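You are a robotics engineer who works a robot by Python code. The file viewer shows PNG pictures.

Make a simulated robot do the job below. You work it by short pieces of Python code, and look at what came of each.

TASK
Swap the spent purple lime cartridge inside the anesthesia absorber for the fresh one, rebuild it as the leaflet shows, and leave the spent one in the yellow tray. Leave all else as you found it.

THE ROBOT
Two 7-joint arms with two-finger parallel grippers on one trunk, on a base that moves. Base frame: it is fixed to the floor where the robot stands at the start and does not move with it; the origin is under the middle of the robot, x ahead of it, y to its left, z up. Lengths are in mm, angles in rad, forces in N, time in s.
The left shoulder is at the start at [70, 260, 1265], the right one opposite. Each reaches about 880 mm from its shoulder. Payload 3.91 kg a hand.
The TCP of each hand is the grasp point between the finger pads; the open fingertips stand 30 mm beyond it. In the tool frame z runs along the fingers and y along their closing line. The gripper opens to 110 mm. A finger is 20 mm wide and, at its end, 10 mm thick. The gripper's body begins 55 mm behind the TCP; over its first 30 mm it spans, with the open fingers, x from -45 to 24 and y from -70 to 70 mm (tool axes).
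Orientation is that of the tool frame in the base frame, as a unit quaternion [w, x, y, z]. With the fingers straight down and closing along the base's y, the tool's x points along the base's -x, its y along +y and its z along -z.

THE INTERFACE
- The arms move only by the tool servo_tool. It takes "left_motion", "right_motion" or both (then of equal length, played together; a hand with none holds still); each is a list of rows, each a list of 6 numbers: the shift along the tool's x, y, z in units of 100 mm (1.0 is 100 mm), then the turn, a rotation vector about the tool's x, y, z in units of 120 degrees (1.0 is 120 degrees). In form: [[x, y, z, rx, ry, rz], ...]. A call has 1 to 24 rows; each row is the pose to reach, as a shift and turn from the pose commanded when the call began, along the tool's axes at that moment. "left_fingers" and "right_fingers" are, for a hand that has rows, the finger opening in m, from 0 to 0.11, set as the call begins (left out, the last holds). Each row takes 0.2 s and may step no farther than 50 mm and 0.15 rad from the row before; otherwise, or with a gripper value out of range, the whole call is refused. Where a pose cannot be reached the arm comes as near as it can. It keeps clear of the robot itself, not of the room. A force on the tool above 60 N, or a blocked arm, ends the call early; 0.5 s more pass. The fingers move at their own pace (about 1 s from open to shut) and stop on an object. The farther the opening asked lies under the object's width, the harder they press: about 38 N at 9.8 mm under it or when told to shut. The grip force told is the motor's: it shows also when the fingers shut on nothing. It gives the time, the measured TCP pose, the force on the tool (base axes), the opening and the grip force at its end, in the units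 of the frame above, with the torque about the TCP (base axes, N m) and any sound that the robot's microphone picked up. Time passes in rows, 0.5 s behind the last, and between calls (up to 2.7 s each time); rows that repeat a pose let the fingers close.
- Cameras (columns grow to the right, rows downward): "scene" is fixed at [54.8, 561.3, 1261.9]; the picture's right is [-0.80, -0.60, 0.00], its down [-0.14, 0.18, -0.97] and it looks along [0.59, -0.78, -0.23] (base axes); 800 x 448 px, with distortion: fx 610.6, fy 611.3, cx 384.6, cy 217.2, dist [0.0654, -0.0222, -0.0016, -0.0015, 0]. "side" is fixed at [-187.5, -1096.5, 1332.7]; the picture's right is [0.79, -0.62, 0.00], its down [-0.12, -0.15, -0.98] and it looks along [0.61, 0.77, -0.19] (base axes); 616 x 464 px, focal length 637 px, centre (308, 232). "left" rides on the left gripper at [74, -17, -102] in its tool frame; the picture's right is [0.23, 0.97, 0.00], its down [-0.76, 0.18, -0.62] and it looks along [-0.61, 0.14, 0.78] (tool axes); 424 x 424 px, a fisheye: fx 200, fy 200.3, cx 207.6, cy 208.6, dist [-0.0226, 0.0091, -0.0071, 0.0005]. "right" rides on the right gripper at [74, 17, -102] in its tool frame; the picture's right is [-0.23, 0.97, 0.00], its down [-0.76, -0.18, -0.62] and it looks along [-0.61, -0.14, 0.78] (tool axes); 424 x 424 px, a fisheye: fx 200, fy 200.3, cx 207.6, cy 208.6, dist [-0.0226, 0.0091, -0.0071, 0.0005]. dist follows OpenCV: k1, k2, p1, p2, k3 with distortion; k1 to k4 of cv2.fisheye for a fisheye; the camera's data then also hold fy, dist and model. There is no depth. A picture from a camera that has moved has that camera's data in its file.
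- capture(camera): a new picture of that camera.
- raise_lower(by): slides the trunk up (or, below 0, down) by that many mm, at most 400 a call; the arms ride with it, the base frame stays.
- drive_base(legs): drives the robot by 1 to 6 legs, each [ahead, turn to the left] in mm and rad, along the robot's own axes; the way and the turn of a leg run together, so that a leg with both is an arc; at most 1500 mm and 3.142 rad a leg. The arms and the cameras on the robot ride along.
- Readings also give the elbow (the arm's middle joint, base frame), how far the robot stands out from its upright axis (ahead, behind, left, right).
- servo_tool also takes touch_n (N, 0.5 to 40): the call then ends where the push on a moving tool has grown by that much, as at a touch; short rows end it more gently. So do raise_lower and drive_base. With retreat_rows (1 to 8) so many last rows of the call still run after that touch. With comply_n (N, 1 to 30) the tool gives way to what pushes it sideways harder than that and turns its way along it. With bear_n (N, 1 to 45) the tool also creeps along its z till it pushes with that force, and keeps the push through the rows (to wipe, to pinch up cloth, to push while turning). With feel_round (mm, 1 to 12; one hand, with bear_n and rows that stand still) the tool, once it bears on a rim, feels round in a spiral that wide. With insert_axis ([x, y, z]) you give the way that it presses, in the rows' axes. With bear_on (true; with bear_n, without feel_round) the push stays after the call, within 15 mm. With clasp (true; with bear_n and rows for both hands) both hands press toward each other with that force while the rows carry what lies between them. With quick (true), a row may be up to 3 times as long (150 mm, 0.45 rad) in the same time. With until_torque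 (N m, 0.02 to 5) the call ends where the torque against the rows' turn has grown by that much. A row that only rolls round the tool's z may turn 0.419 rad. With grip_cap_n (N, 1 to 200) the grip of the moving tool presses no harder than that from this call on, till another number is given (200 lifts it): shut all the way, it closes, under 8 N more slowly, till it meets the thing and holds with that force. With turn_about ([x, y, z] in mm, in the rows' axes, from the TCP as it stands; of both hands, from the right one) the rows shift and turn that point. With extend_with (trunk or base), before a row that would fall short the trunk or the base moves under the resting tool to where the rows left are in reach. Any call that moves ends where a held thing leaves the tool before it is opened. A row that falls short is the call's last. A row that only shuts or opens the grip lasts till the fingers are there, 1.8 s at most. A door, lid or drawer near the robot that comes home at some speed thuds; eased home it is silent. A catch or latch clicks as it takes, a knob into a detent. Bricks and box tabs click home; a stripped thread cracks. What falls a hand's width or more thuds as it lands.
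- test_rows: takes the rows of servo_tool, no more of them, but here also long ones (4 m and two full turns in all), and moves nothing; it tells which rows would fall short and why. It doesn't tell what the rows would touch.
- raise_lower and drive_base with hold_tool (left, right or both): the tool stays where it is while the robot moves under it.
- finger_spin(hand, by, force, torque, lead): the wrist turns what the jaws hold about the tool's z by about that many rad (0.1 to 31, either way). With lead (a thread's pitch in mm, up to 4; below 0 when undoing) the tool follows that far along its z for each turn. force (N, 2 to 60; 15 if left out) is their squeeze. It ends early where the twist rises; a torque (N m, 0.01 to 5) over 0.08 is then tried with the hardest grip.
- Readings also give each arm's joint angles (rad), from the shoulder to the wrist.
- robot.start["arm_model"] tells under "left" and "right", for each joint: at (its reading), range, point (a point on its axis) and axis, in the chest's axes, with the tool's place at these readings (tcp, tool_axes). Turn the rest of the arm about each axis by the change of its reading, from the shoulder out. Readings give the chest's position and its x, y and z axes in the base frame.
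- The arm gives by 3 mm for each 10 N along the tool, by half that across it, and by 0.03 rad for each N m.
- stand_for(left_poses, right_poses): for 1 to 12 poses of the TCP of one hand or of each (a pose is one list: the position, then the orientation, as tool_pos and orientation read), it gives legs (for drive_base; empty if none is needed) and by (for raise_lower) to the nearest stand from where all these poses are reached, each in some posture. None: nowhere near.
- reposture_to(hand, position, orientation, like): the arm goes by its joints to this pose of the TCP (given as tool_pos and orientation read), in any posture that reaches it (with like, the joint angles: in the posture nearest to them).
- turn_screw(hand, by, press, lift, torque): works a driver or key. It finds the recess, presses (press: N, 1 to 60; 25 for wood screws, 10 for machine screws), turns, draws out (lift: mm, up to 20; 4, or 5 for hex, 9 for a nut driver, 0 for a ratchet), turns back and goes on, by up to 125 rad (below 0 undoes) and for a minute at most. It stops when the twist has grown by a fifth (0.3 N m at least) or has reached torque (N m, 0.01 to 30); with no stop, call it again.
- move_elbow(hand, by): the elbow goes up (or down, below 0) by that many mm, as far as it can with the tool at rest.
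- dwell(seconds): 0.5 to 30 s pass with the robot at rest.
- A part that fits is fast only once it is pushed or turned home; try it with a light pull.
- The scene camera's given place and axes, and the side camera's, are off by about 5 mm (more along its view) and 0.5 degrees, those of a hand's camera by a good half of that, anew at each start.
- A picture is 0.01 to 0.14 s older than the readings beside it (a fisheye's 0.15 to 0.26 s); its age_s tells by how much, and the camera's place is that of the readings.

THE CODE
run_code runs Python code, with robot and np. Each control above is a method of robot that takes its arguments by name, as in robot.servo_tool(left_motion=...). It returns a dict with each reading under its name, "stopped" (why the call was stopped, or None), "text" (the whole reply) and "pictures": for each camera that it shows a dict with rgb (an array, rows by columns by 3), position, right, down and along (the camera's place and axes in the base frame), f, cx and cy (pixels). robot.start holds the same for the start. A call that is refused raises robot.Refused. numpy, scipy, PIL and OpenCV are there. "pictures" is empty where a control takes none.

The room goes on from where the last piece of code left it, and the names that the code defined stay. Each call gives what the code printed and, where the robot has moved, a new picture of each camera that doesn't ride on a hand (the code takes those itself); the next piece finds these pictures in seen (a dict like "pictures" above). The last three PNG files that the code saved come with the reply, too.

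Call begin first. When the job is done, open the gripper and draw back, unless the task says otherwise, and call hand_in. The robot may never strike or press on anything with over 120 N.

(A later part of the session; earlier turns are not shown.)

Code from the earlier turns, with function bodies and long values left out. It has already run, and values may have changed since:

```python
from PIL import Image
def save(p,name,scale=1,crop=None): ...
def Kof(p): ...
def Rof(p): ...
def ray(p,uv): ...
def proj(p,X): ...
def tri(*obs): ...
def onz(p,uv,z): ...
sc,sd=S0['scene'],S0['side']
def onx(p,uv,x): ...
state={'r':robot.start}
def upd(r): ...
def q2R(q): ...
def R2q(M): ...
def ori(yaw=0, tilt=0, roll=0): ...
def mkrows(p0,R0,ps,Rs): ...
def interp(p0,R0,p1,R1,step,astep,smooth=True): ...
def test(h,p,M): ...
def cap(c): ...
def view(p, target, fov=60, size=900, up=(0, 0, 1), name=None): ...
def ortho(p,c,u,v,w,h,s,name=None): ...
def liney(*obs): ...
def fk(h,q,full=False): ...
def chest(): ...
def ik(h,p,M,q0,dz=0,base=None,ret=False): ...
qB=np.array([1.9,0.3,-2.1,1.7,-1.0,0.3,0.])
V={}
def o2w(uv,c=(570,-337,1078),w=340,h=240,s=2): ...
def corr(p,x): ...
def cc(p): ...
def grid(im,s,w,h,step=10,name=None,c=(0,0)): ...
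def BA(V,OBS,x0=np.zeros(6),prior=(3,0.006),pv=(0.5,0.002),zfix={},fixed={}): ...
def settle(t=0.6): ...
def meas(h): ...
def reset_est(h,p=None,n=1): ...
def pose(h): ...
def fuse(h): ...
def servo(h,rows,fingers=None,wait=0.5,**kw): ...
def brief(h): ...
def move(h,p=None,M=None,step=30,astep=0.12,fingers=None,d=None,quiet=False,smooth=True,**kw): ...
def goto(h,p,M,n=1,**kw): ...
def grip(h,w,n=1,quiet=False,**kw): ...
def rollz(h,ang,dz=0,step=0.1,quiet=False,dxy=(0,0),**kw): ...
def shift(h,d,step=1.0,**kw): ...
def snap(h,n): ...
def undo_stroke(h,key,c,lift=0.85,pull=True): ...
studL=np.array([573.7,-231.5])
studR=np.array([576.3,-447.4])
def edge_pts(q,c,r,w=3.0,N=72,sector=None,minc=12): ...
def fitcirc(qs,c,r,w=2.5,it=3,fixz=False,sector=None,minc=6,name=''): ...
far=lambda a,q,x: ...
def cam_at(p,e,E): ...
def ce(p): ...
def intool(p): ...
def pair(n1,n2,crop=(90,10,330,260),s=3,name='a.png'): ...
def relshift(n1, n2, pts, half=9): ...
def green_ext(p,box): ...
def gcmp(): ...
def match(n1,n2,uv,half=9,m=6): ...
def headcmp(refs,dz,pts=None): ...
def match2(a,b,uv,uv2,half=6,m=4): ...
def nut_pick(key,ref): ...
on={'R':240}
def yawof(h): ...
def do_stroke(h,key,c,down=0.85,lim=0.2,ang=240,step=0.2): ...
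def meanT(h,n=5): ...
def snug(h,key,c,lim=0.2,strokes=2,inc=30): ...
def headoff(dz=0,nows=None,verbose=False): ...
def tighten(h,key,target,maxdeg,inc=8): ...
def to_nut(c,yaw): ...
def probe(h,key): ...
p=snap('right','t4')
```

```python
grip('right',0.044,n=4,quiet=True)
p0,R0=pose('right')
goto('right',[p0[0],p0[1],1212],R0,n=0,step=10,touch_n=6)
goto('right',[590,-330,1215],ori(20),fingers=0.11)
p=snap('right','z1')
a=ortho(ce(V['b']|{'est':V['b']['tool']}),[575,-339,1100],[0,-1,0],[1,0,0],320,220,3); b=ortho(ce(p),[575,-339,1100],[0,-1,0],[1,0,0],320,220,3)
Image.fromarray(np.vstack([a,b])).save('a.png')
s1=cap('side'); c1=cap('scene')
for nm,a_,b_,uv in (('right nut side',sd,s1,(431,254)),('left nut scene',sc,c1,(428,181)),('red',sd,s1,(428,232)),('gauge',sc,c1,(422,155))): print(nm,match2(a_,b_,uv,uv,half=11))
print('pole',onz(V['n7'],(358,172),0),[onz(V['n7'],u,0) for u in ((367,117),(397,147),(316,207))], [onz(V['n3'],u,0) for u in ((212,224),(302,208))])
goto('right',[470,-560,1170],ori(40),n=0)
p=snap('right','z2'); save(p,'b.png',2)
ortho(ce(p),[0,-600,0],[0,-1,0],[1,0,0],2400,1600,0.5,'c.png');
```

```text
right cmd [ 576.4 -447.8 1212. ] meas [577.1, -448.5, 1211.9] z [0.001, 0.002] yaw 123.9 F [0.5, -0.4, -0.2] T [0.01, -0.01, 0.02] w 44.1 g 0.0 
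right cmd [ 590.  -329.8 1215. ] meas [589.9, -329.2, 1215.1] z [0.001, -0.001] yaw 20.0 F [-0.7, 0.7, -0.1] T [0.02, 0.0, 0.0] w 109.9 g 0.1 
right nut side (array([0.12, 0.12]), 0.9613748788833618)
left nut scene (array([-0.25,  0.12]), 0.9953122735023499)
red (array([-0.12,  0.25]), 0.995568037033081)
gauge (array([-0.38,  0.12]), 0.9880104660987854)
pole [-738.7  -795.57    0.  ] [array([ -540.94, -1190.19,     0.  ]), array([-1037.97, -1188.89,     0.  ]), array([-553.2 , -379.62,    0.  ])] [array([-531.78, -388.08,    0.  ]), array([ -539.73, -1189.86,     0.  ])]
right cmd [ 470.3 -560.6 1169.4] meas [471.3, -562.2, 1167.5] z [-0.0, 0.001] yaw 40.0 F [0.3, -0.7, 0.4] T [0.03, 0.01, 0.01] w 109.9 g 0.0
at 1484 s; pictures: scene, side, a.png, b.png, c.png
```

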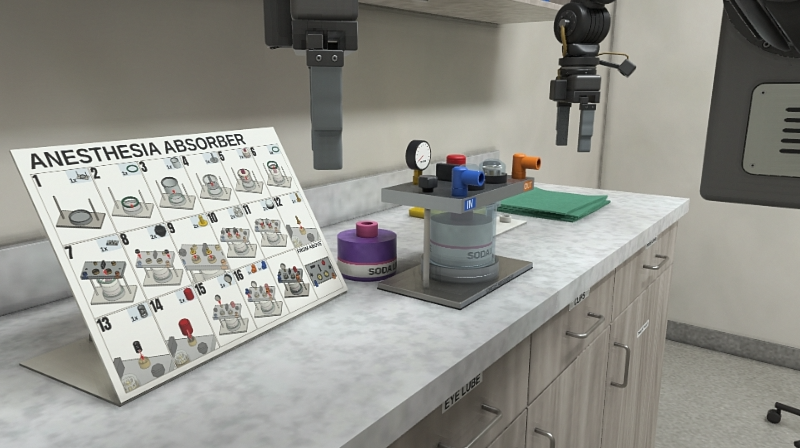

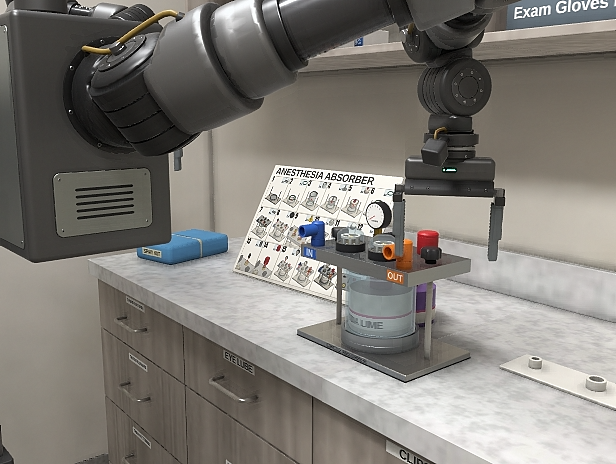

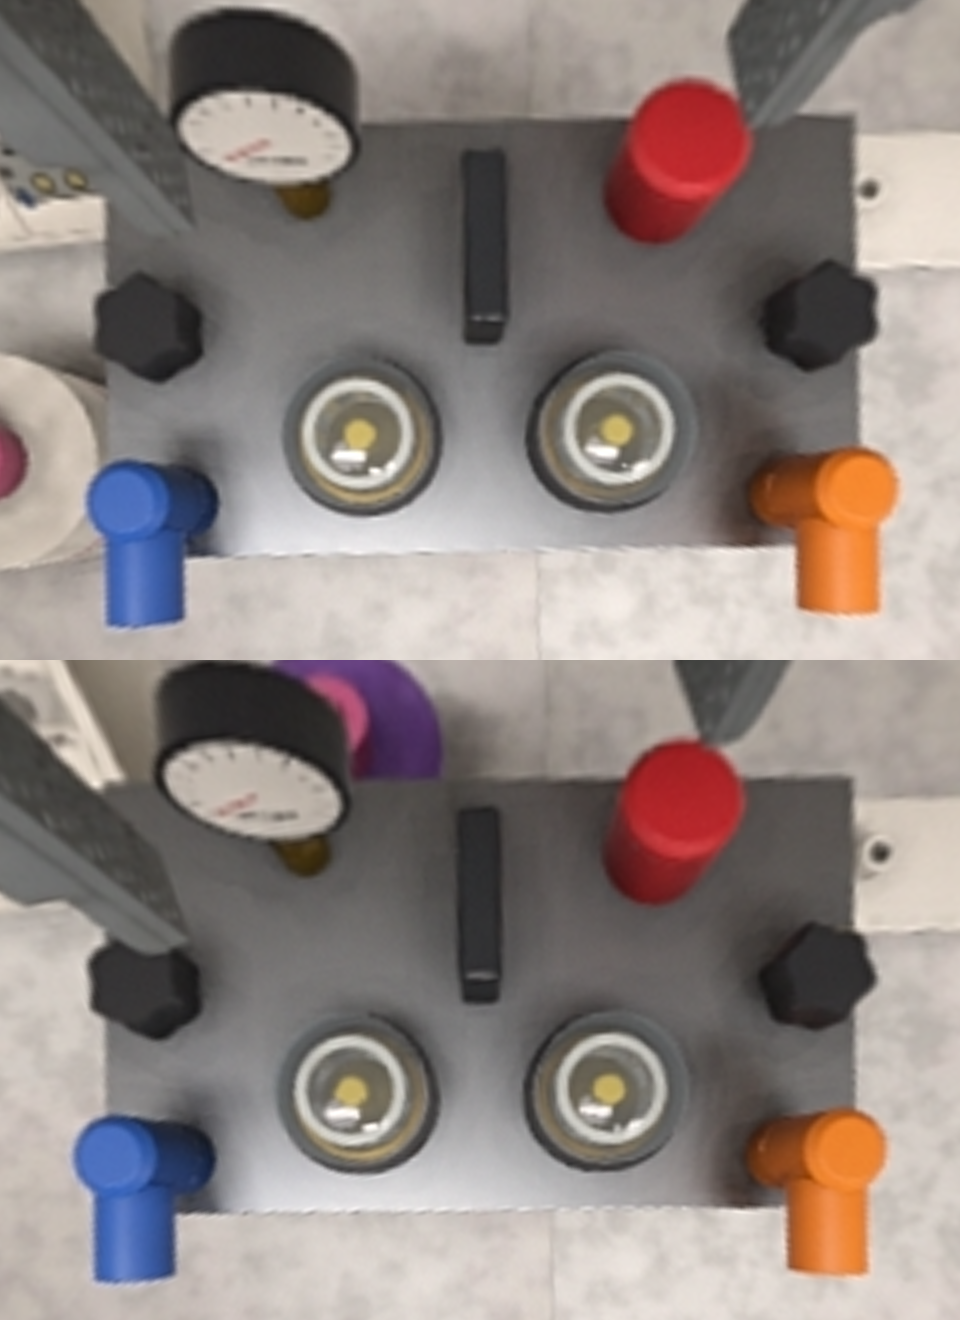

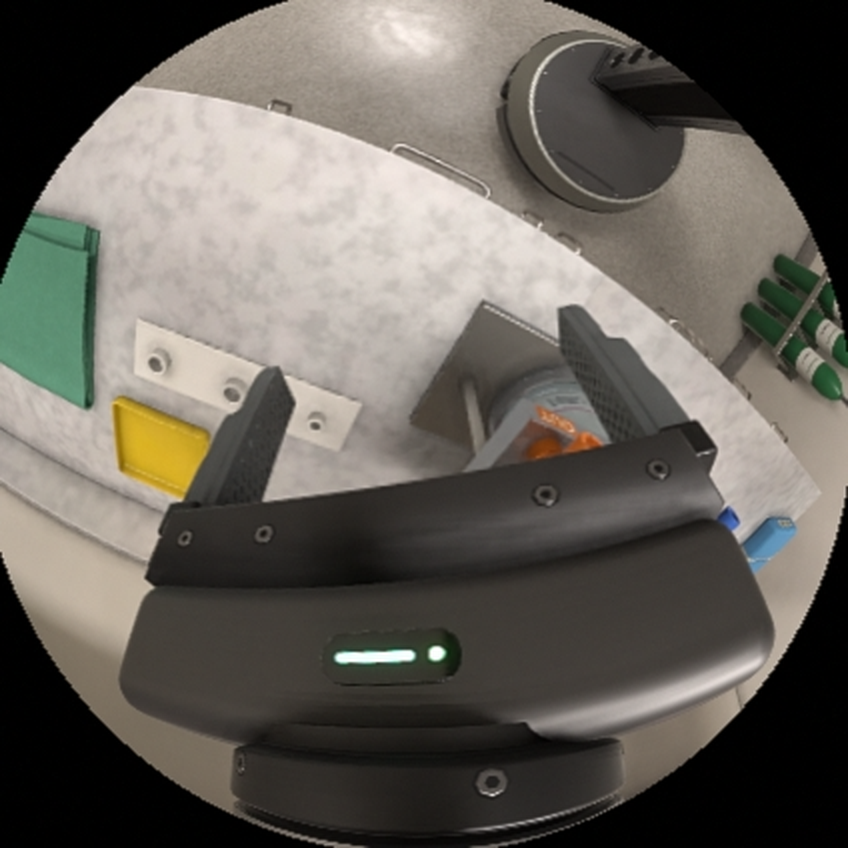

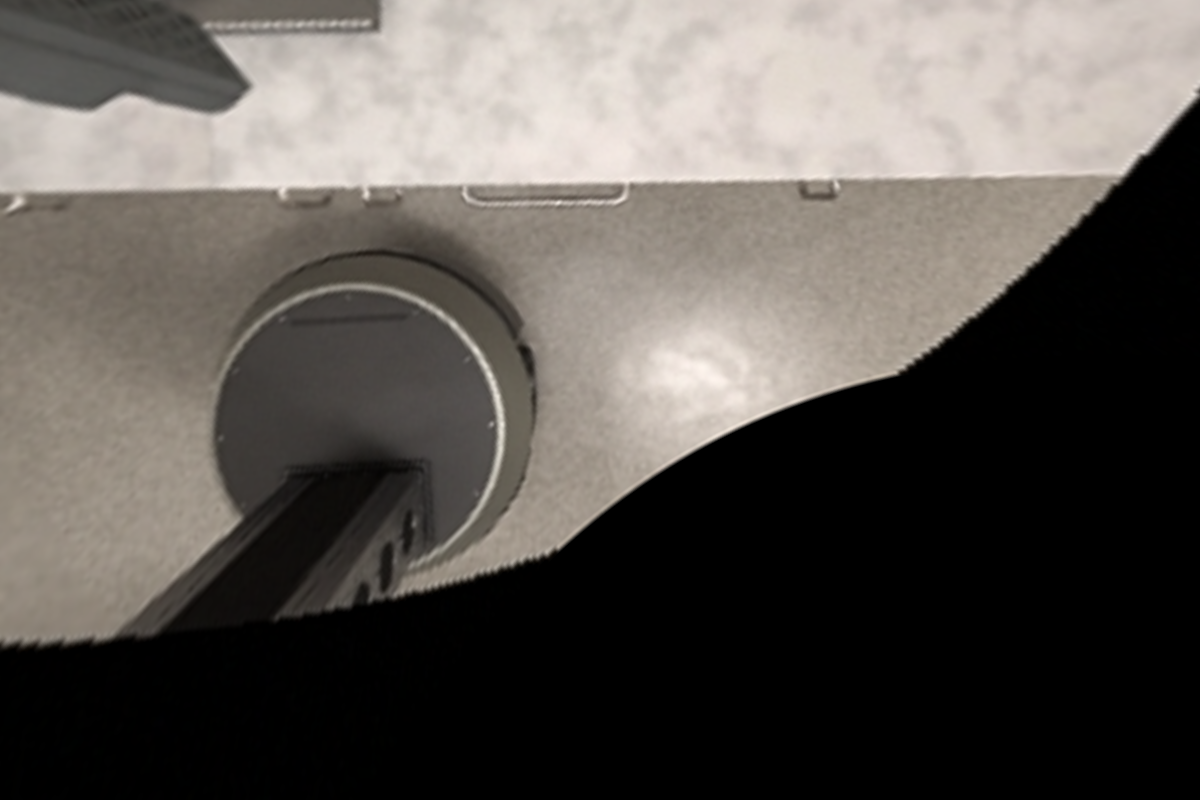

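```python
goto('right',[560,-700,1100],ori(60),n=0)
goto('right',[640,-700,1050],ori(0,15),n=0)
p=snap('right','tr1'); q=ce(p)
im=grid(ortho(q,[862,-768,940],[0,-1,0],[1,0,0],240,240,3.5),3.5,240,240,name='a.png')
goto('right',[500,-760,1100],ori(100),n=0)
goto('right',[440,-800,1100],ori(180,20),n=0)
p=snap('right','back'); view(ce(p),[-500,-850,500],110,900,name='b.png');
goto('right',[520,-640,1130],ori(90),n=0)
```

```text
right cmd [ 559.8 -700.2 1100.2] meas [559.1, -700.6, 1101.0] z [-0.001, 0.0] yaw 60.0 F [0.1, -0.4, 0.2] T [-0.01, -0.01, -0.05] w 109.9 g 0.0 
right cmd [ 640.1 -700.1 1050. ] meas [640.6, -700.3, 1050.0] z [0.258, 0.0] yaw 0.0 F [-0.4, -0.2, -0.7] T [0.02, 0.03, 0.0] w 109.9 g 0.1 
right cmd [ 500.  -759.7 1099.5] meas [500.1, -758.7, 1098.1] z [-0.0, 0.001] yaw 100.0 F [-0.2, 0.6, -0.1] T [0.02, 0.04, -0.01] w 109.9 g 0.1 
right cmd [ 455.2 -791.6 1099. ] meas [455.2, -791.6, 1099.0] z [-0.264, 0.045] yaw 160.8 F [0.6, -0.8, -0.2] T [0.0, -0.03, -0.01] w 109.9 g 0.1 
   >> right hand out of reach, approached as far as the arm can: row 11 (row 11: joint 3, 5 at its end (1 is at the shoulder); short by 6.0 mm and 0.105 rad)
Traceback (most recent call last):
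  File "code82", line 7, in <module>
    goto('right',[440,-800,1100],ori(180,20),n=0)
    ~~~~^^^^^^^^^^^^^^^^^^^^^^^^^^^^^^^^^^^^^^^^^
  File "code29", line 61, in goto
    brief(h); raise RuntimeError('goto failed')
              ^^^^^^^^^^^^^^^^^^^^^^^^^^^^^^^^^
RuntimeError: goto failed
at 1497 s; pictures: scene, side, a.png
```

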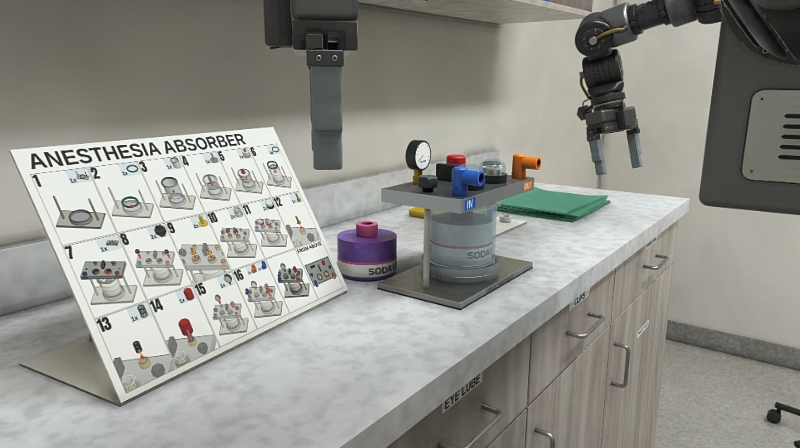

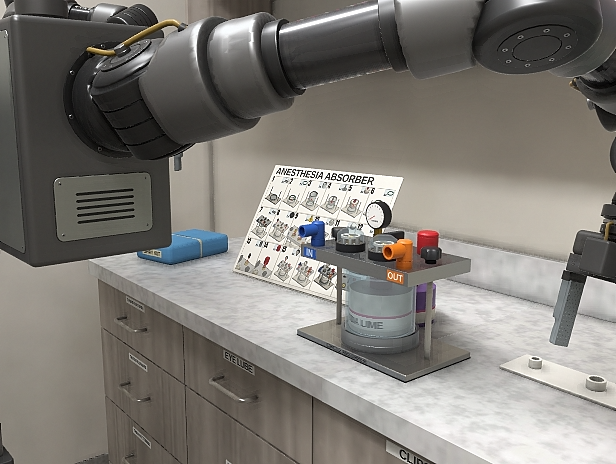

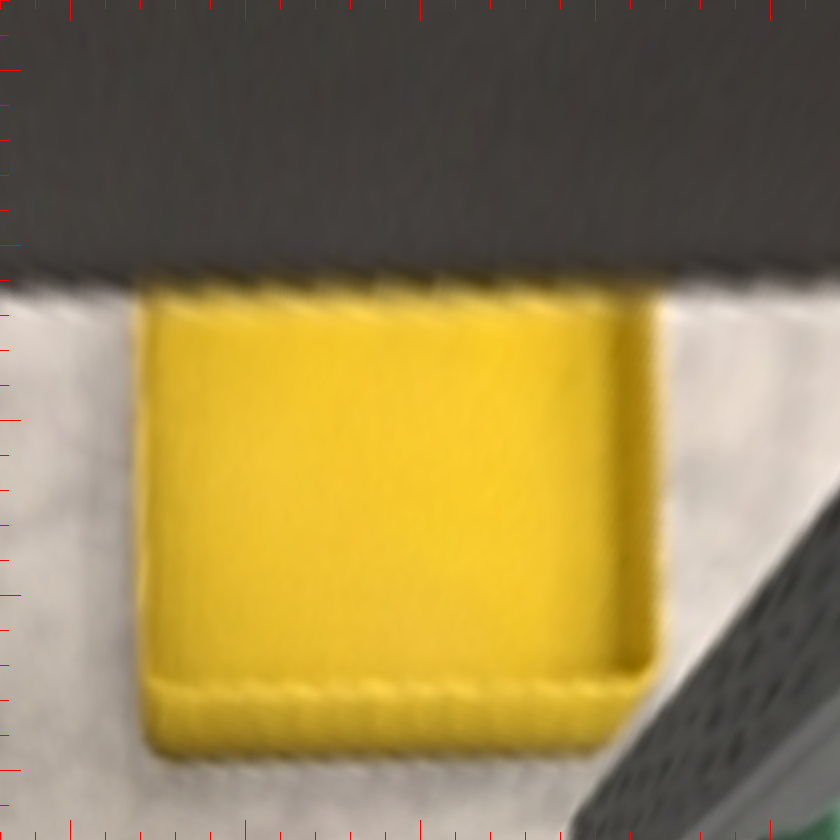

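```python
p=snap('right','back'); view(ce(p),[-500,-850,400],115,900,name='b.png');
goto('right',[520,-640,1130],ori(90),n=0)
def base_at(x,y,hd,z):
    c,s=np.cos(hd),np.sin(hd); return np.array([x,y,z]),np.array([[c,s,0],[-s,c,0],[0,0,1]])
for b in ((60,-420,0.8),(60,-450,0.7),(60,-480,0.6)):
  for zc in (1335,1290):
    B=base_at(*b,zc)
    for pp in ([859,-762,1030],[859,-762,1075],[726,-600,1075],[560,-600,1150]):
        q,e,m=ik('right',pp,ori(60),qB,base=B); pts=fk('right',q,True)[2]; print(b,zc,pp,q,round(e,1),round(m,2),'elbow',np.round(B[0]+B[1].T@pts[3]))
```

```text
right cmd [ 519.5 -638.7 1129. ] meas [519.0, -637.4, 1127.9] z [-0.001, -0.001] yaw 90.0 F [-0.2, -0.2, 0.0] T [-0.01, -0.01, -0.01] w 109.9 g 0.0 
(60, -420, 0.8) 1335 [859, -762, 1030] [ 1.81  1.39 -2.2   0.77 -1.32  0.31  0.73] 0.0 0.15 elbow [ 624. -740. 1339.]
(60, -420, 0.8) 1335 [859, -762, 1075] [ 2.05  1.38 -2.31  0.75 -1.45  0.25  0.68] 0.0 0.02 elbow [ 623. -741. 1360.]
(60, -420, 0.8) 1335 [726, -600, 1075] [ 2.47  1.49 -2.57  1.82 -1.47  0.04  1.62] 8.9 0.0 elbow [ 600. -776. 1357.]
(60, -420, 0.8) 1335 [560, -600, 1150] [ 2.64  1.3  -2.57  2.51 -1.47  0.27  2.41] 39.9 0.0 elbow [ 608. -745. 1426.]
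(60, -420, 0.8) 1290 [859, -762, 1030] [ 2.05  1.38 -2.31  0.75 -1.45  0.25  0.68] 0.0 0.02 elbow [ 623. -741. 1315.]
(60, -420, 0.8) 1290 [859, -762, 1075] [ 2.23  1.3  -2.57  0.69 -1.47  0.38  0.65] 5.3 0.0 elbow [ 629. -725. 1341.]
(60, -420, 0.8) 1290 [726, -600, 1075] [ 2.49  1.4  -2.57  1.78 -1.47  0.13  1.64] 21.9 0.0 elbow [ 609. -758. 1339.]
(60, -420, 0.8) 1290 [560, -600, 1150] [ 2.83  1.2  -2.57  2.51 -1.47  0.47  2.44] 43.3 0.0 elbow [ 594. -741. 1427.]
(60, -450, 0.7) 1335 [859, -762, 1030] [ 1.77  1.21 -2.22  0.84 -1.26  0.35  0.89] 0.0 0.2 elbow [ 624. -766. 1348.]
(60, -450, 0.7) 1335 [859, -762, 1075] [ 1.94  1.2  -2.31  0.85 -1.36  0.35  0.86] 0.0 0.11 elbow [ 621. -768. 1373.]
(60, -450, 0.7) 1335 [726, -600, 1075] [ 2.14  1.27 -2.3   1.83 -1.35  0.11  1.73] 0.0 0.11 elbow [ 604. -796. 1389.]
(60, -450, 0.7) 1335 [560, -600, 1150] [ 2.74  1.31 -2.57  2.51 -1.47  0.29  2.3 ] 5.8 0.0 elbow [ 566. -836. 1429.]
(60, -450, 0.7) 1290 [859, -762, 1030] [ 1.94  1.2  -2.31  0.85 -1.36  0.35  0.86] 0.0 0.11 elbow [ 621. -768. 1328.]
(60, -450, 0.7) 1290 [859, -762, 1075] [ 2.09  1.17 -2.4   0.83 -1.45  0.38  0.82] 0.0 0.02 elbow [ 619. -765. 1353.]
(60, -450, 0.7) 1290 [726, -600, 1075] [ 2.32  1.25 -2.39  1.84 -1.42  0.19  1.74] 0.0 0.04 elbow [ 598. -797. 1369.]
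(60, -450, 0.7) 1290 [560, -600, 1150] [ 2.88  1.23 -2.57  2.51 -1.47  0.44  2.33] 5.4 0.0 elbow [ 554. -832. 1421.]
(60, -480, 0.6) 1335 [859, -762, 1030] [ 1.72  1.   -2.23  0.82 -1.22  0.41  0.99] 0.0 0.24 elbow [ 623. -779. 1351.]
(60, -480, 0.6) 1335 [859, -762, 1075] [ 1.86  1.   -2.3   0.84 -1.3   0.44  0.98] 0.0 0.17 elbow [ 620. -781. 1379.]
(60, -480, 0.6) 1335 [726, -600, 1075] [ 2.01  1.02 -2.25  1.75 -1.24  0.17  1.81] 0.0 0.23 elbow [ 609. -794. 1411.]
(60, -480, 0.6) 1335 [560, -600, 1150] [ 2.39  1.06 -2.31  2.47 -1.29  0.24  2.42] 0.0 0.04 elbow [ 572. -832. 1470.]
(60, -480, 0.6) 1290 [859, -762, 1030] [ 1.86  1.   -2.3   0.84 -1.3   0.44  0.98] 0.0 0.17 elbow [ 620. -781. 1334.]
(60, -480, 0.6) 1290 [859, -762, 1075] [ 1.97  0.97 -2.38  0.83 -1.37  0.48  0.94] 0.0 0.1 elbow [ 617. -777. 1360.]
(60, -480, 0.6) 1290 [726, -600, 1075] [ 2.15  1.   -2.31  1.77 -1.29  0.25  1.81] 0.0 0.18 elbow [ 601. -796. 1396.]
(60, -480, 0.6) 1290 [560, -600, 1150] [ 2.55  1.04 -2.31  2.46 -1.32  0.39  2.41] 0.0 0.06 elbow [ 554. -839. 1453.]
at 1501 s; pictures: scene, side, b.png
```

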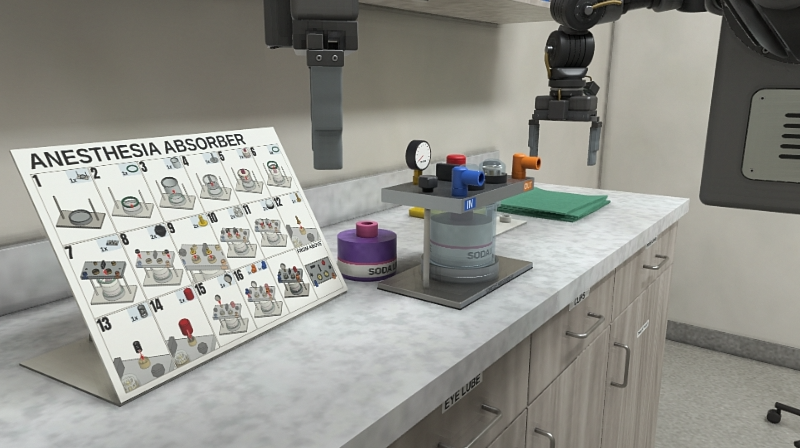

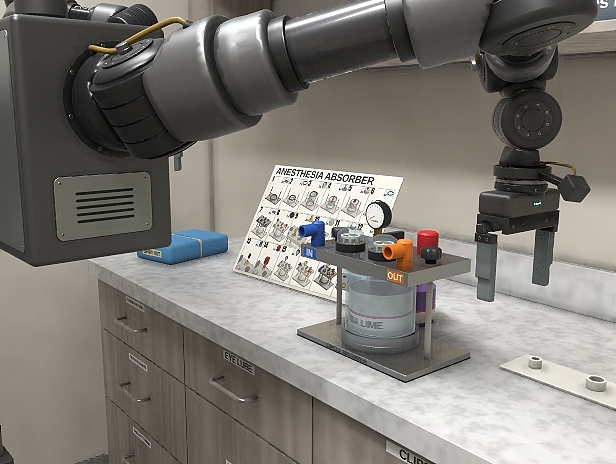

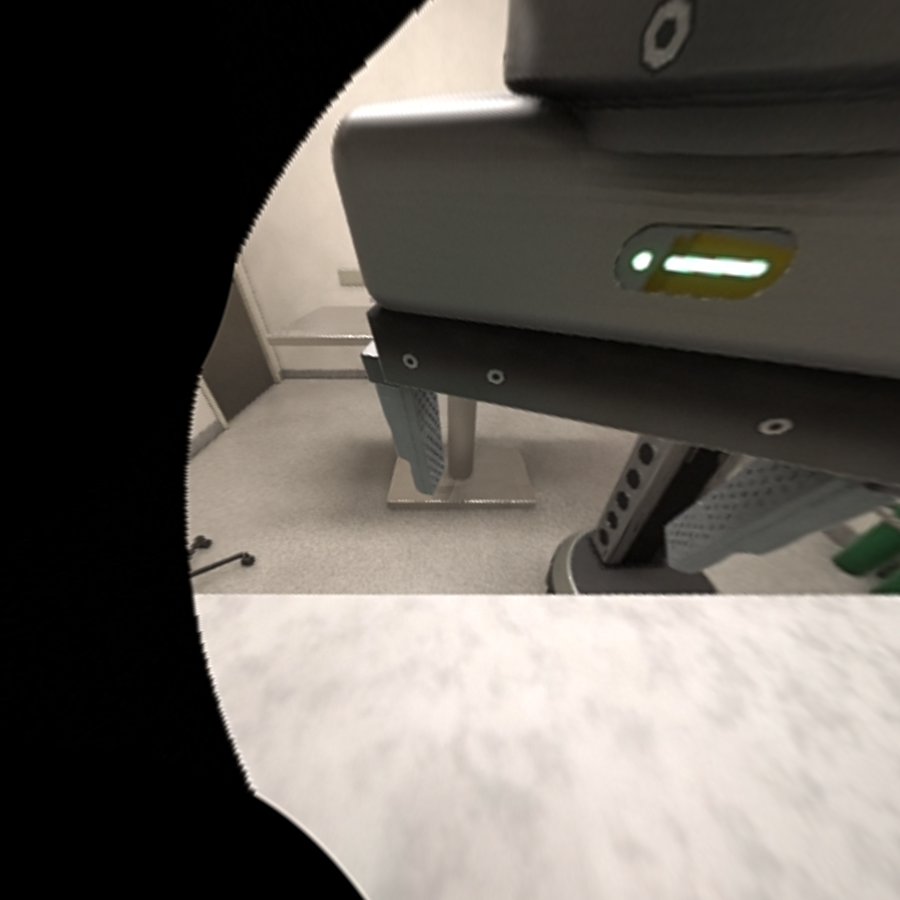

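```python
move('left',[415,0,1290],ori(45)); print(state['stands out'],state['left_elbow'])
goto('right',[620,-620,1120],ori(180),n=0,fingers=0.056)
goto('right',[730,-560,1095],ori(180),n=0,step=20)
goto('right',[735,-400,1090],ori(180),n=0,step=20)
goto('right',[728,-268,1085],ori(180),step=15,touch_n=8)
p=snap('right','sp1'); save(p,'a.png',2)
c=fitcirc([ce(p)],[726,-266,1011],11,w=2.5,fixz=True,name='bore'); c2=fitcirc([ce(p)],[726,-266,991],53.5,w=2.5,fixz=True,name='body')
```

```text
left cmd [ 414.5   -0.4 1289.8] meas [412.9, -1.5, 1289.4] z [0.0, 0.001] yaw 44.9 F [0.8, 0.1, 1.1] T [-0.01, 0.01, 0.02] w 109.8 g 0.0 
[535.0, 284.0, 478.0, 655.0] [304.5, 220.5, 1607.1]
right cmd [ 620.4 -619.5 1120.2] meas [621.1, -618.5, 1120.7] z [-0.001, -0.001] yaw -180.0 F [-0.1, -0.6, -1.4] T [-0.04, -0.01, 0.01] w 56.4 g 0.1 
right cmd [ 730.  -559.6 1095.3] meas [729.8, -558.6, 1096.3] z [0.0, 0.001] yaw 180.0 F [0.0, 0.0, 0.3] T [-0.01, 0.0, 0.0] w 56.4 g 0.2 
right cmd [ 735.2 -399.6 1090.4] meas [735.6, -398.6, 1091.6] z [0.0, 0.001] yaw 180.0 F [-0.3, 0.3, -0.8] T [-0.02, 0.01, -0.03] w 56.4 g 0.1 
right cmd [ 727.7 -268.1 1084.8] meas [726.3, -268.4, 1083.9] z [0.0, 0.001] yaw 180.0 F [0.1, -0.9, 0.5] T [0.01, -0.02, -0.01] w 56.4 g 0.1 
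bore circle [ 724.82 -265.33 1011.     10.93] n 72 med res 0.1
body circle [ 725.97 -265.66  991.     53.58] n 62 med res 0.11
at 1522 s; pictures: scene, side, a.png
```

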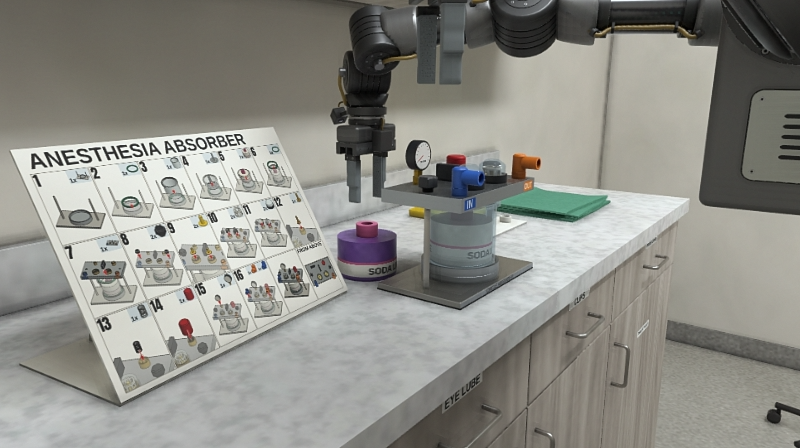

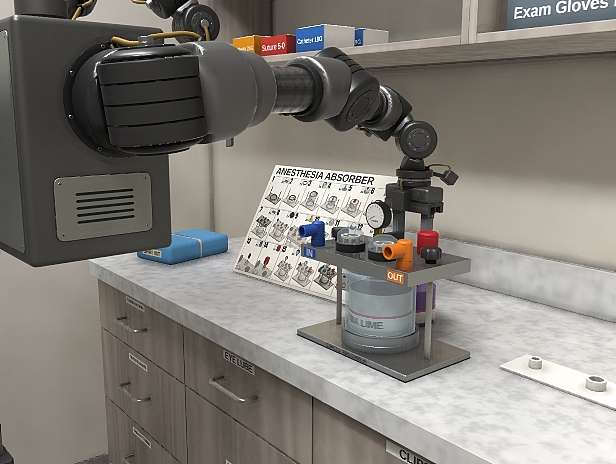

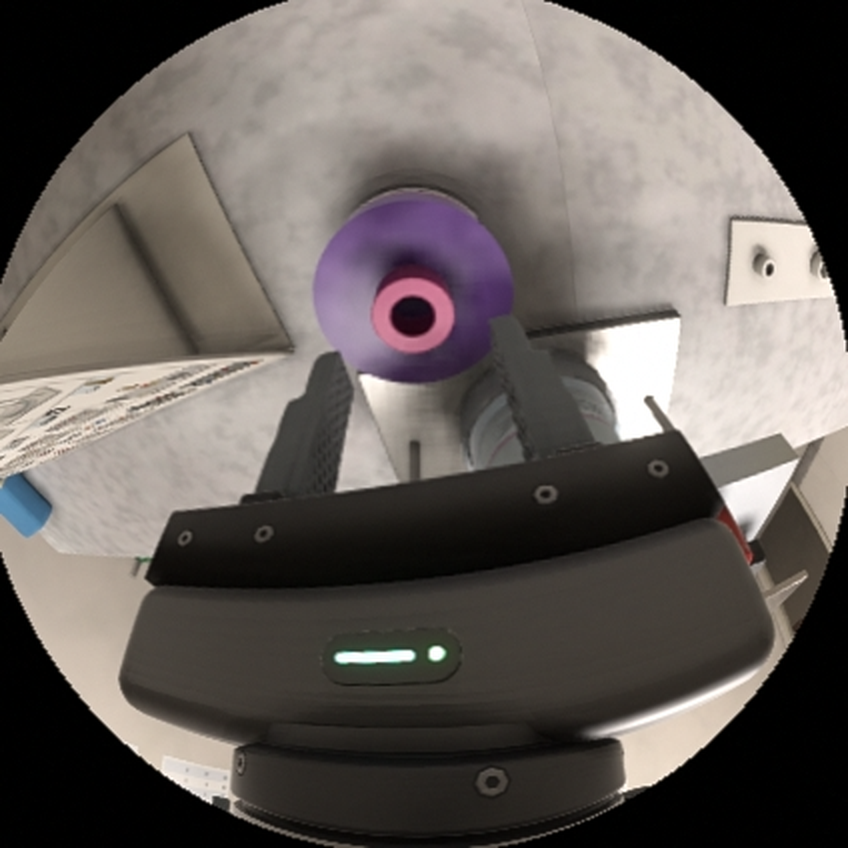

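```python
goto('right',[725.7,-265.5,1050],ori(180),step=8,touch_n=5)
r=move('right',[725.7,-265.5,1025.5],ori(180),step=2,touch_n=3); assert not r['stopped']
grip('right',0.0,n=7,grip_cap_n=35)
shift('right',[0,0,30],step=2.5)
goto('right',[733,-330,1075],ori(180),n=0,step=15)
goto('right',[733,-560,1085],ori(180),n=0,step=20)
goto('right',[640,-630,1100],ori(130),n=0,step=20)
goto('right',[452,-620,1100],ori(70),n=0,step=20)
print(state['stands out'],state['right_elbow'],state['right_joint angles'],state['chest position'])
p=snap('right','sp2'); save(p,'a.png',2)
```

```text
right cmd [ 725.4 -265.7 1050. ] meas [723.6, -266.9, 1050.1] z [0.0, 0.0] yaw 180.0 F [-0.6, -0.3, 0.1] T [0.0, -0.01, 0.01] w 56.4 g 0.1 
right cmd [ 725.7 -265.5 1025.5] meas [725.8, -265.2, 1025.7] z [0.0, 0.0] yaw 180.0 F [0.2, 0.0, -0.3] T [0.0, -0.01, 0.01] w 56.4 g 0.0 
right cmd [ 725.7 -265.5 1025.5] meas [726.1, -265.1, 1025.4] z [0.0, 0.0] yaw 180.0 F [-1.4, 0.2, 0.7] T [0.2, -0.04, 0.07] w 38.6 g 38.0 
right cmd [ 725.6 -265.4 1055.7] meas [724.5, -265.3, 1055.3] z [-0.0, 0.0] yaw -180.0 F [0.1, -0.4, -5.8] T [-0.01, 0.02, 0.0] w 38.6 g 38.0 
right cmd [ 733.  -330.1 1075.1] meas [733.4, -330.7, 1073.7] z [0.0, -0.0] yaw -180.0 F [0.1, 0.2, -6.3] T [-0.04, 0.01, 0.03] w 38.6 g 38.0 
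right cmd [ 733.3 -560.  1085.4] meas [734.4, -560.2, 1085.2] z [0.0, -0.0] yaw -180.0 F [1.1, -0.3, -5.1] T [-0.05, 0.0, 0.0] w 38.6 g 37.9 
right cmd [ 640.1 -629.7 1100.7] meas [640.3, -629.0, 1101.2] z [-0.001, -0.0] yaw 130.0 F [-0.2, 0.0, -5.6] T [-0.01, 0.0, 0.0] w 38.6 g 38.1 
right cmd [ 452.1 -619.8 1100.5] meas [452.6, -619.5, 1099.8] z [0.001, -0.0] yaw 70.0 F [0.6, -0.9, -6.7] T [-0.02, 0.03, 0.02] w 38.6 g 37.6 
[461.0, 284.0, 477.0, 677.0] [292.7, -785.3, 1411.9] [2.047, 1.171, -2.126, 2.15, -1.381, 0.086, 1.333] [31.5, -201.3, 1344.5]
at 1548 s; pictures: scene, side, a.png
```

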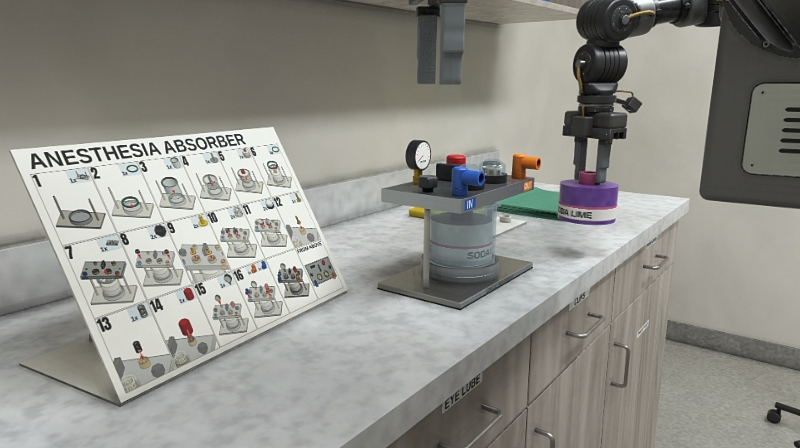

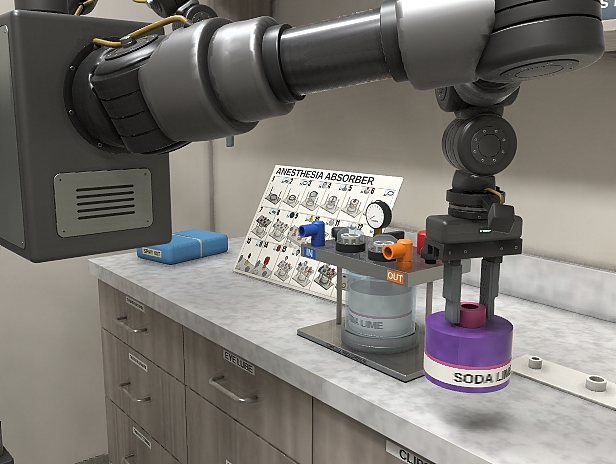

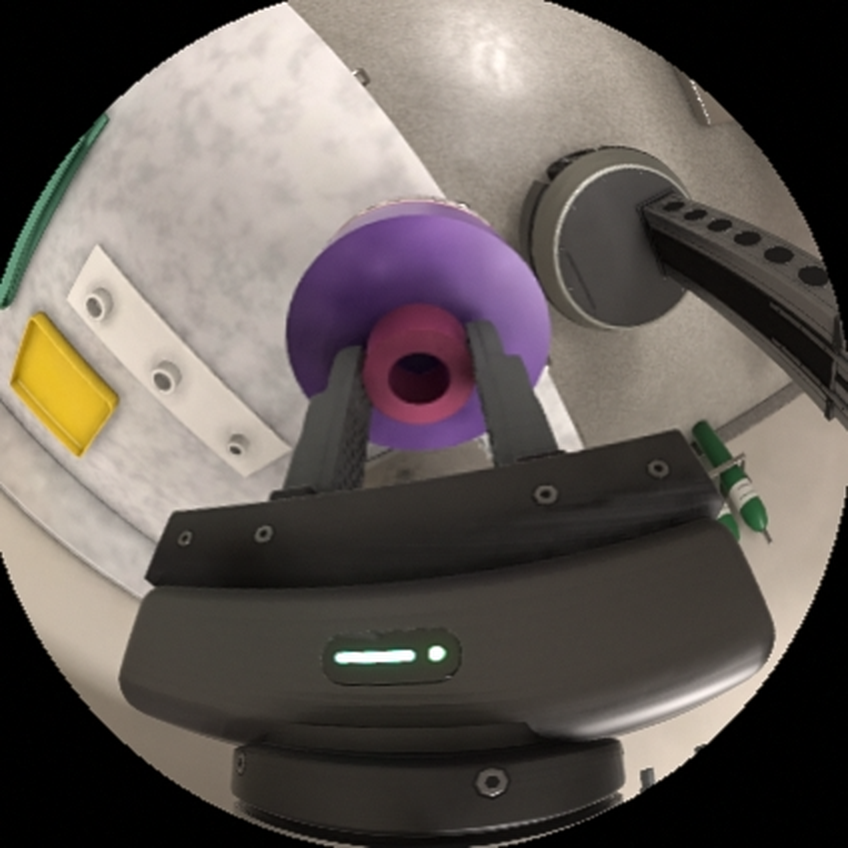

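```python
goto('right',[405,-560,1100],ori(70),n=0,step=20)
print(state['stands out'],state['right_elbow'],state['right_joint angles'])
r=upd(robot.drive_base(legs=[[0,-1.50]])); print(state['robot x, y, heading'],r['stopped'],state['right_tool_pos'],state['right_elbow'])
x0,y0,h0=state['robot x, y, heading']
want=np.arctan2(-490-y0,55-x0)
legs=([[0,float(want-h0)]] if abs(want-h0)>0.04 else [])+[[float(np.hypot(-490-y0,55-x0)),0]]
print(legs)
if not r['stopped']:
    r=upd(robot.drive_base(legs=legs)); print(state['robot x, y, heading'],r['stopped'],state['right_tool_pos'],state['right_elbow'])
reset_est('right'); reset_est('left'); brief('right')
```

```text
right cmd [ 405.  -559.9 1100.3] meas [405.0, -559.5, 1100.0] z [0.001, -0.0] yaw 70.0 F [0.5, 0.2, -5.3] T [0.0, -0.04, 0.01] w 38.6 g 38.0 
[447.0, 284.0, 477.0, 658.0] [316.3, -768.2, 1415.9] [2.019, 1.096, -2.093, 2.426, -1.346, 0.038, 1.679]
[33.0, -196.2, -1.434] None [-296.3, -602.1, 1100.8] [-515.4, -530.6, 1419.3]
[[0, -0.062054942444550454], [294.62253817384715, 0]]
[52.9, -495.0, -1.498] None [-300.9, -872.9, 1102.4] [-512.4, -789.9, 1417.8]
right cmd [-300.9 -872.9 1102.4] meas [-300.9, -872.9, 1102.4] z [0.002, -0.002] yaw -18.5 F [-0.2, -0.2, -4.4] T [0.02, 0.01, -0.01] w 38.6 g 37.9
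at 1558 s; pictures: scene, side
```

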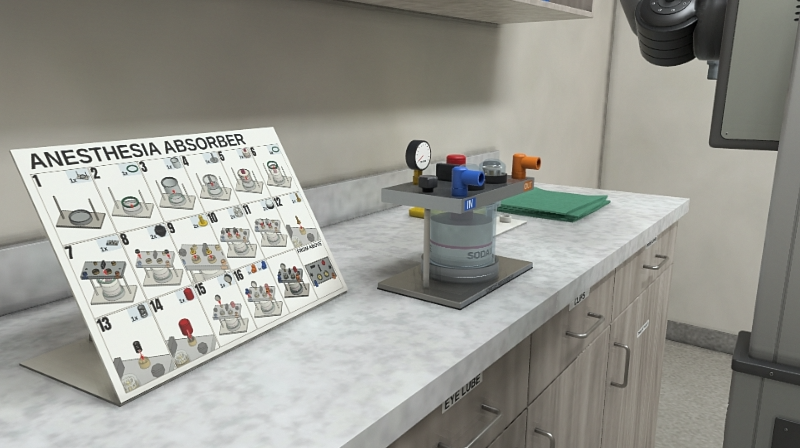

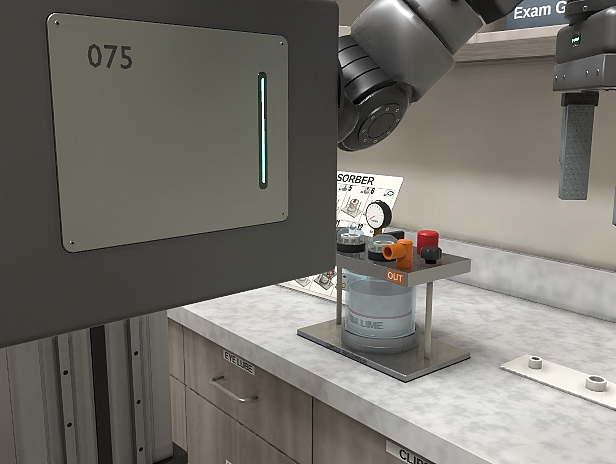

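```python
r=upd(robot.drive_base(legs=[[0,1.65]])); print(state['robot x, y, heading'],r['stopped'],state['right_tool_pos'],state['right_elbow'])
if not r['stopped']:
    r=upd(robot.drive_base(legs=[[0,float(0.6-state['robot x, y, heading'][2])]])); print(state['robot x, y, heading'],r['stopped'],state['right_tool_pos'],state['right_elbow'])
reset_est('right'); reset_est('left'); brief('right')
for pp in ([700,-690,1075],[859,-762,1075],[859,-762,1025]):
    q,e,m=ik('right',pp,ori(80),np.array(state['right_joint angles'])); print(pp,q,round(e,1),round(m,2),'elbow',np.round(chest()[0]+chest()[1].T@fk('right',q,True)[2][3]))
p=snap('right','sp3'); save(p,'a.png',2)
```

```text
[53.0, -489.3, 0.157] None [461.3, -814.1, 1100.5] [393.4, -1031.2, 1417.1]
[56.3, -494.3, 0.595] None [560.1, -610.6, 1100.1] [590.5, -837.0, 1417.3]
right cmd [ 560.1 -610.6 1100.1] meas [560.1, -610.6, 1100.1] z [0.003, 0.003] yaw 101.4 F [0.8, 0.0, -5.2] T [-0.01, 0.02, -0.04] w 38.6 g 38.4 
[700, -690, 1075] [ 2.06  1.22 -2.27  1.83 -1.3   0.09  1.34] 0.0 0.16 elbow [ 572. -879. 1400.]
[859, -762, 1075] [ 1.8   0.95 -2.29  0.8  -1.27  0.46  0.65] 0.0 0.19 elbow [ 620. -781. 1382.]
[859, -762, 1025] [ 1.66  0.94 -2.21  0.76 -1.19  0.44  0.66] 0.0 0.27 elbow [ 623. -776. 1349.]
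at 1565 s; pictures: scene, side, a.png
```

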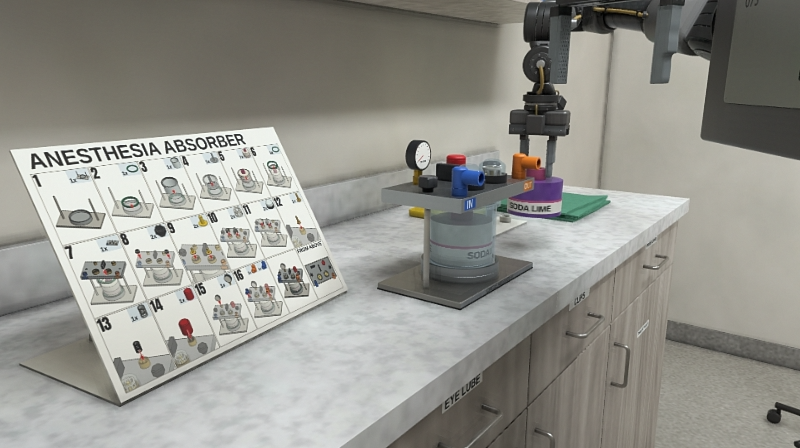

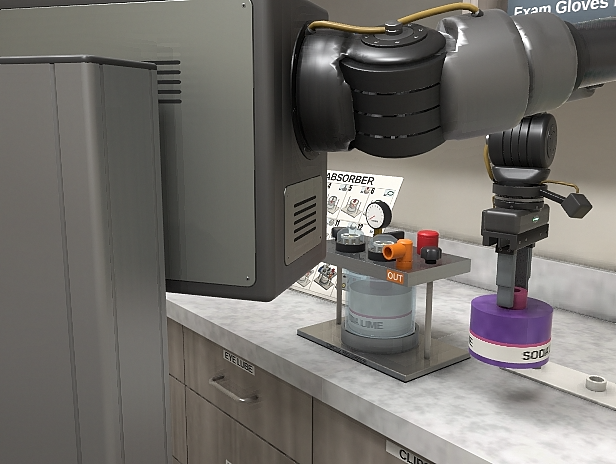

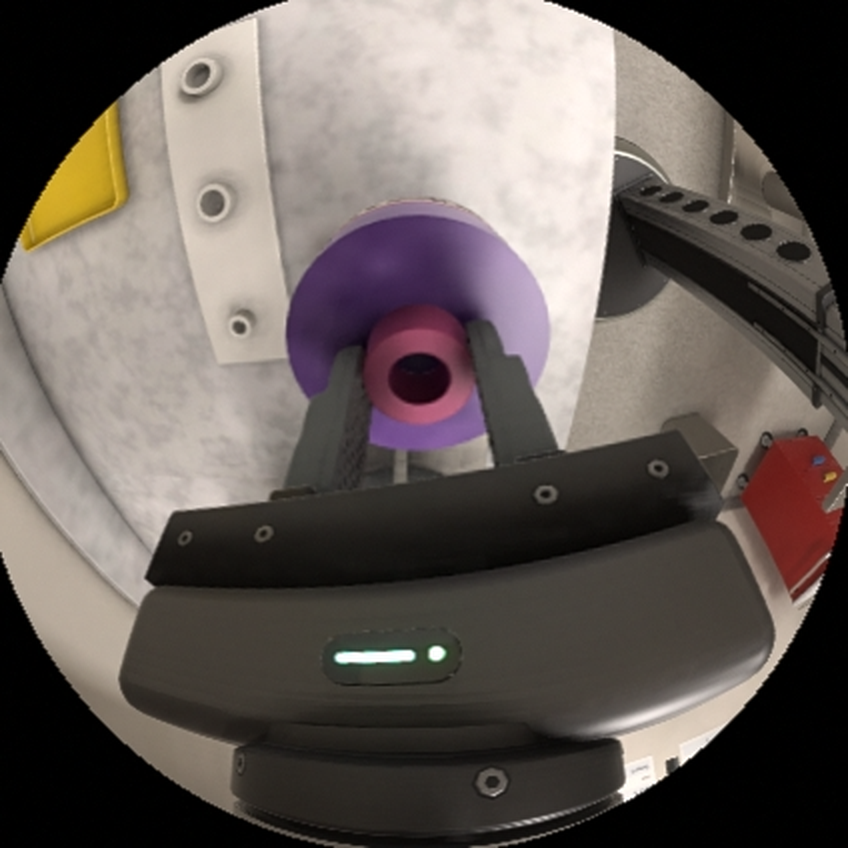

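```python
goto('right',[700,-640,1072],ori(90),n=0,step=20)
goto('right',[850,-630,1070],ori(90),n=0,step=20)
p=snap('right','tr2'); q=ce(p); print(state['right_elbow'])
grid(ortho(q,[859,-762,938],[0,-1,0],[1,0,0],240,240,3.5),3.5,240,240,name='a.png'); save(p,'b.png',2)
```

```text
right cmd [ 699.4 -640.9 1072.3] meas [698.8, -641.9, 1070.8] z [0.0, 0.001] yaw 89.9 F [0.5, -0.2, -5.9] T [-0.01, 0.02, 0.04] w 38.6 g 38.2 
right cmd [ 849.6 -629.2 1069.9] meas [848.8, -627.4, 1067.7] z [0.001, -0.001] yaw 89.9 F [0.6, 0.4, -6.3] T [-0.04, 0.0, 0.0] w 38.6 g 38.1 
[628.8, -718.8, 1391.6]
at 1571 s; pictures: scene, side, a.png, b.png
```

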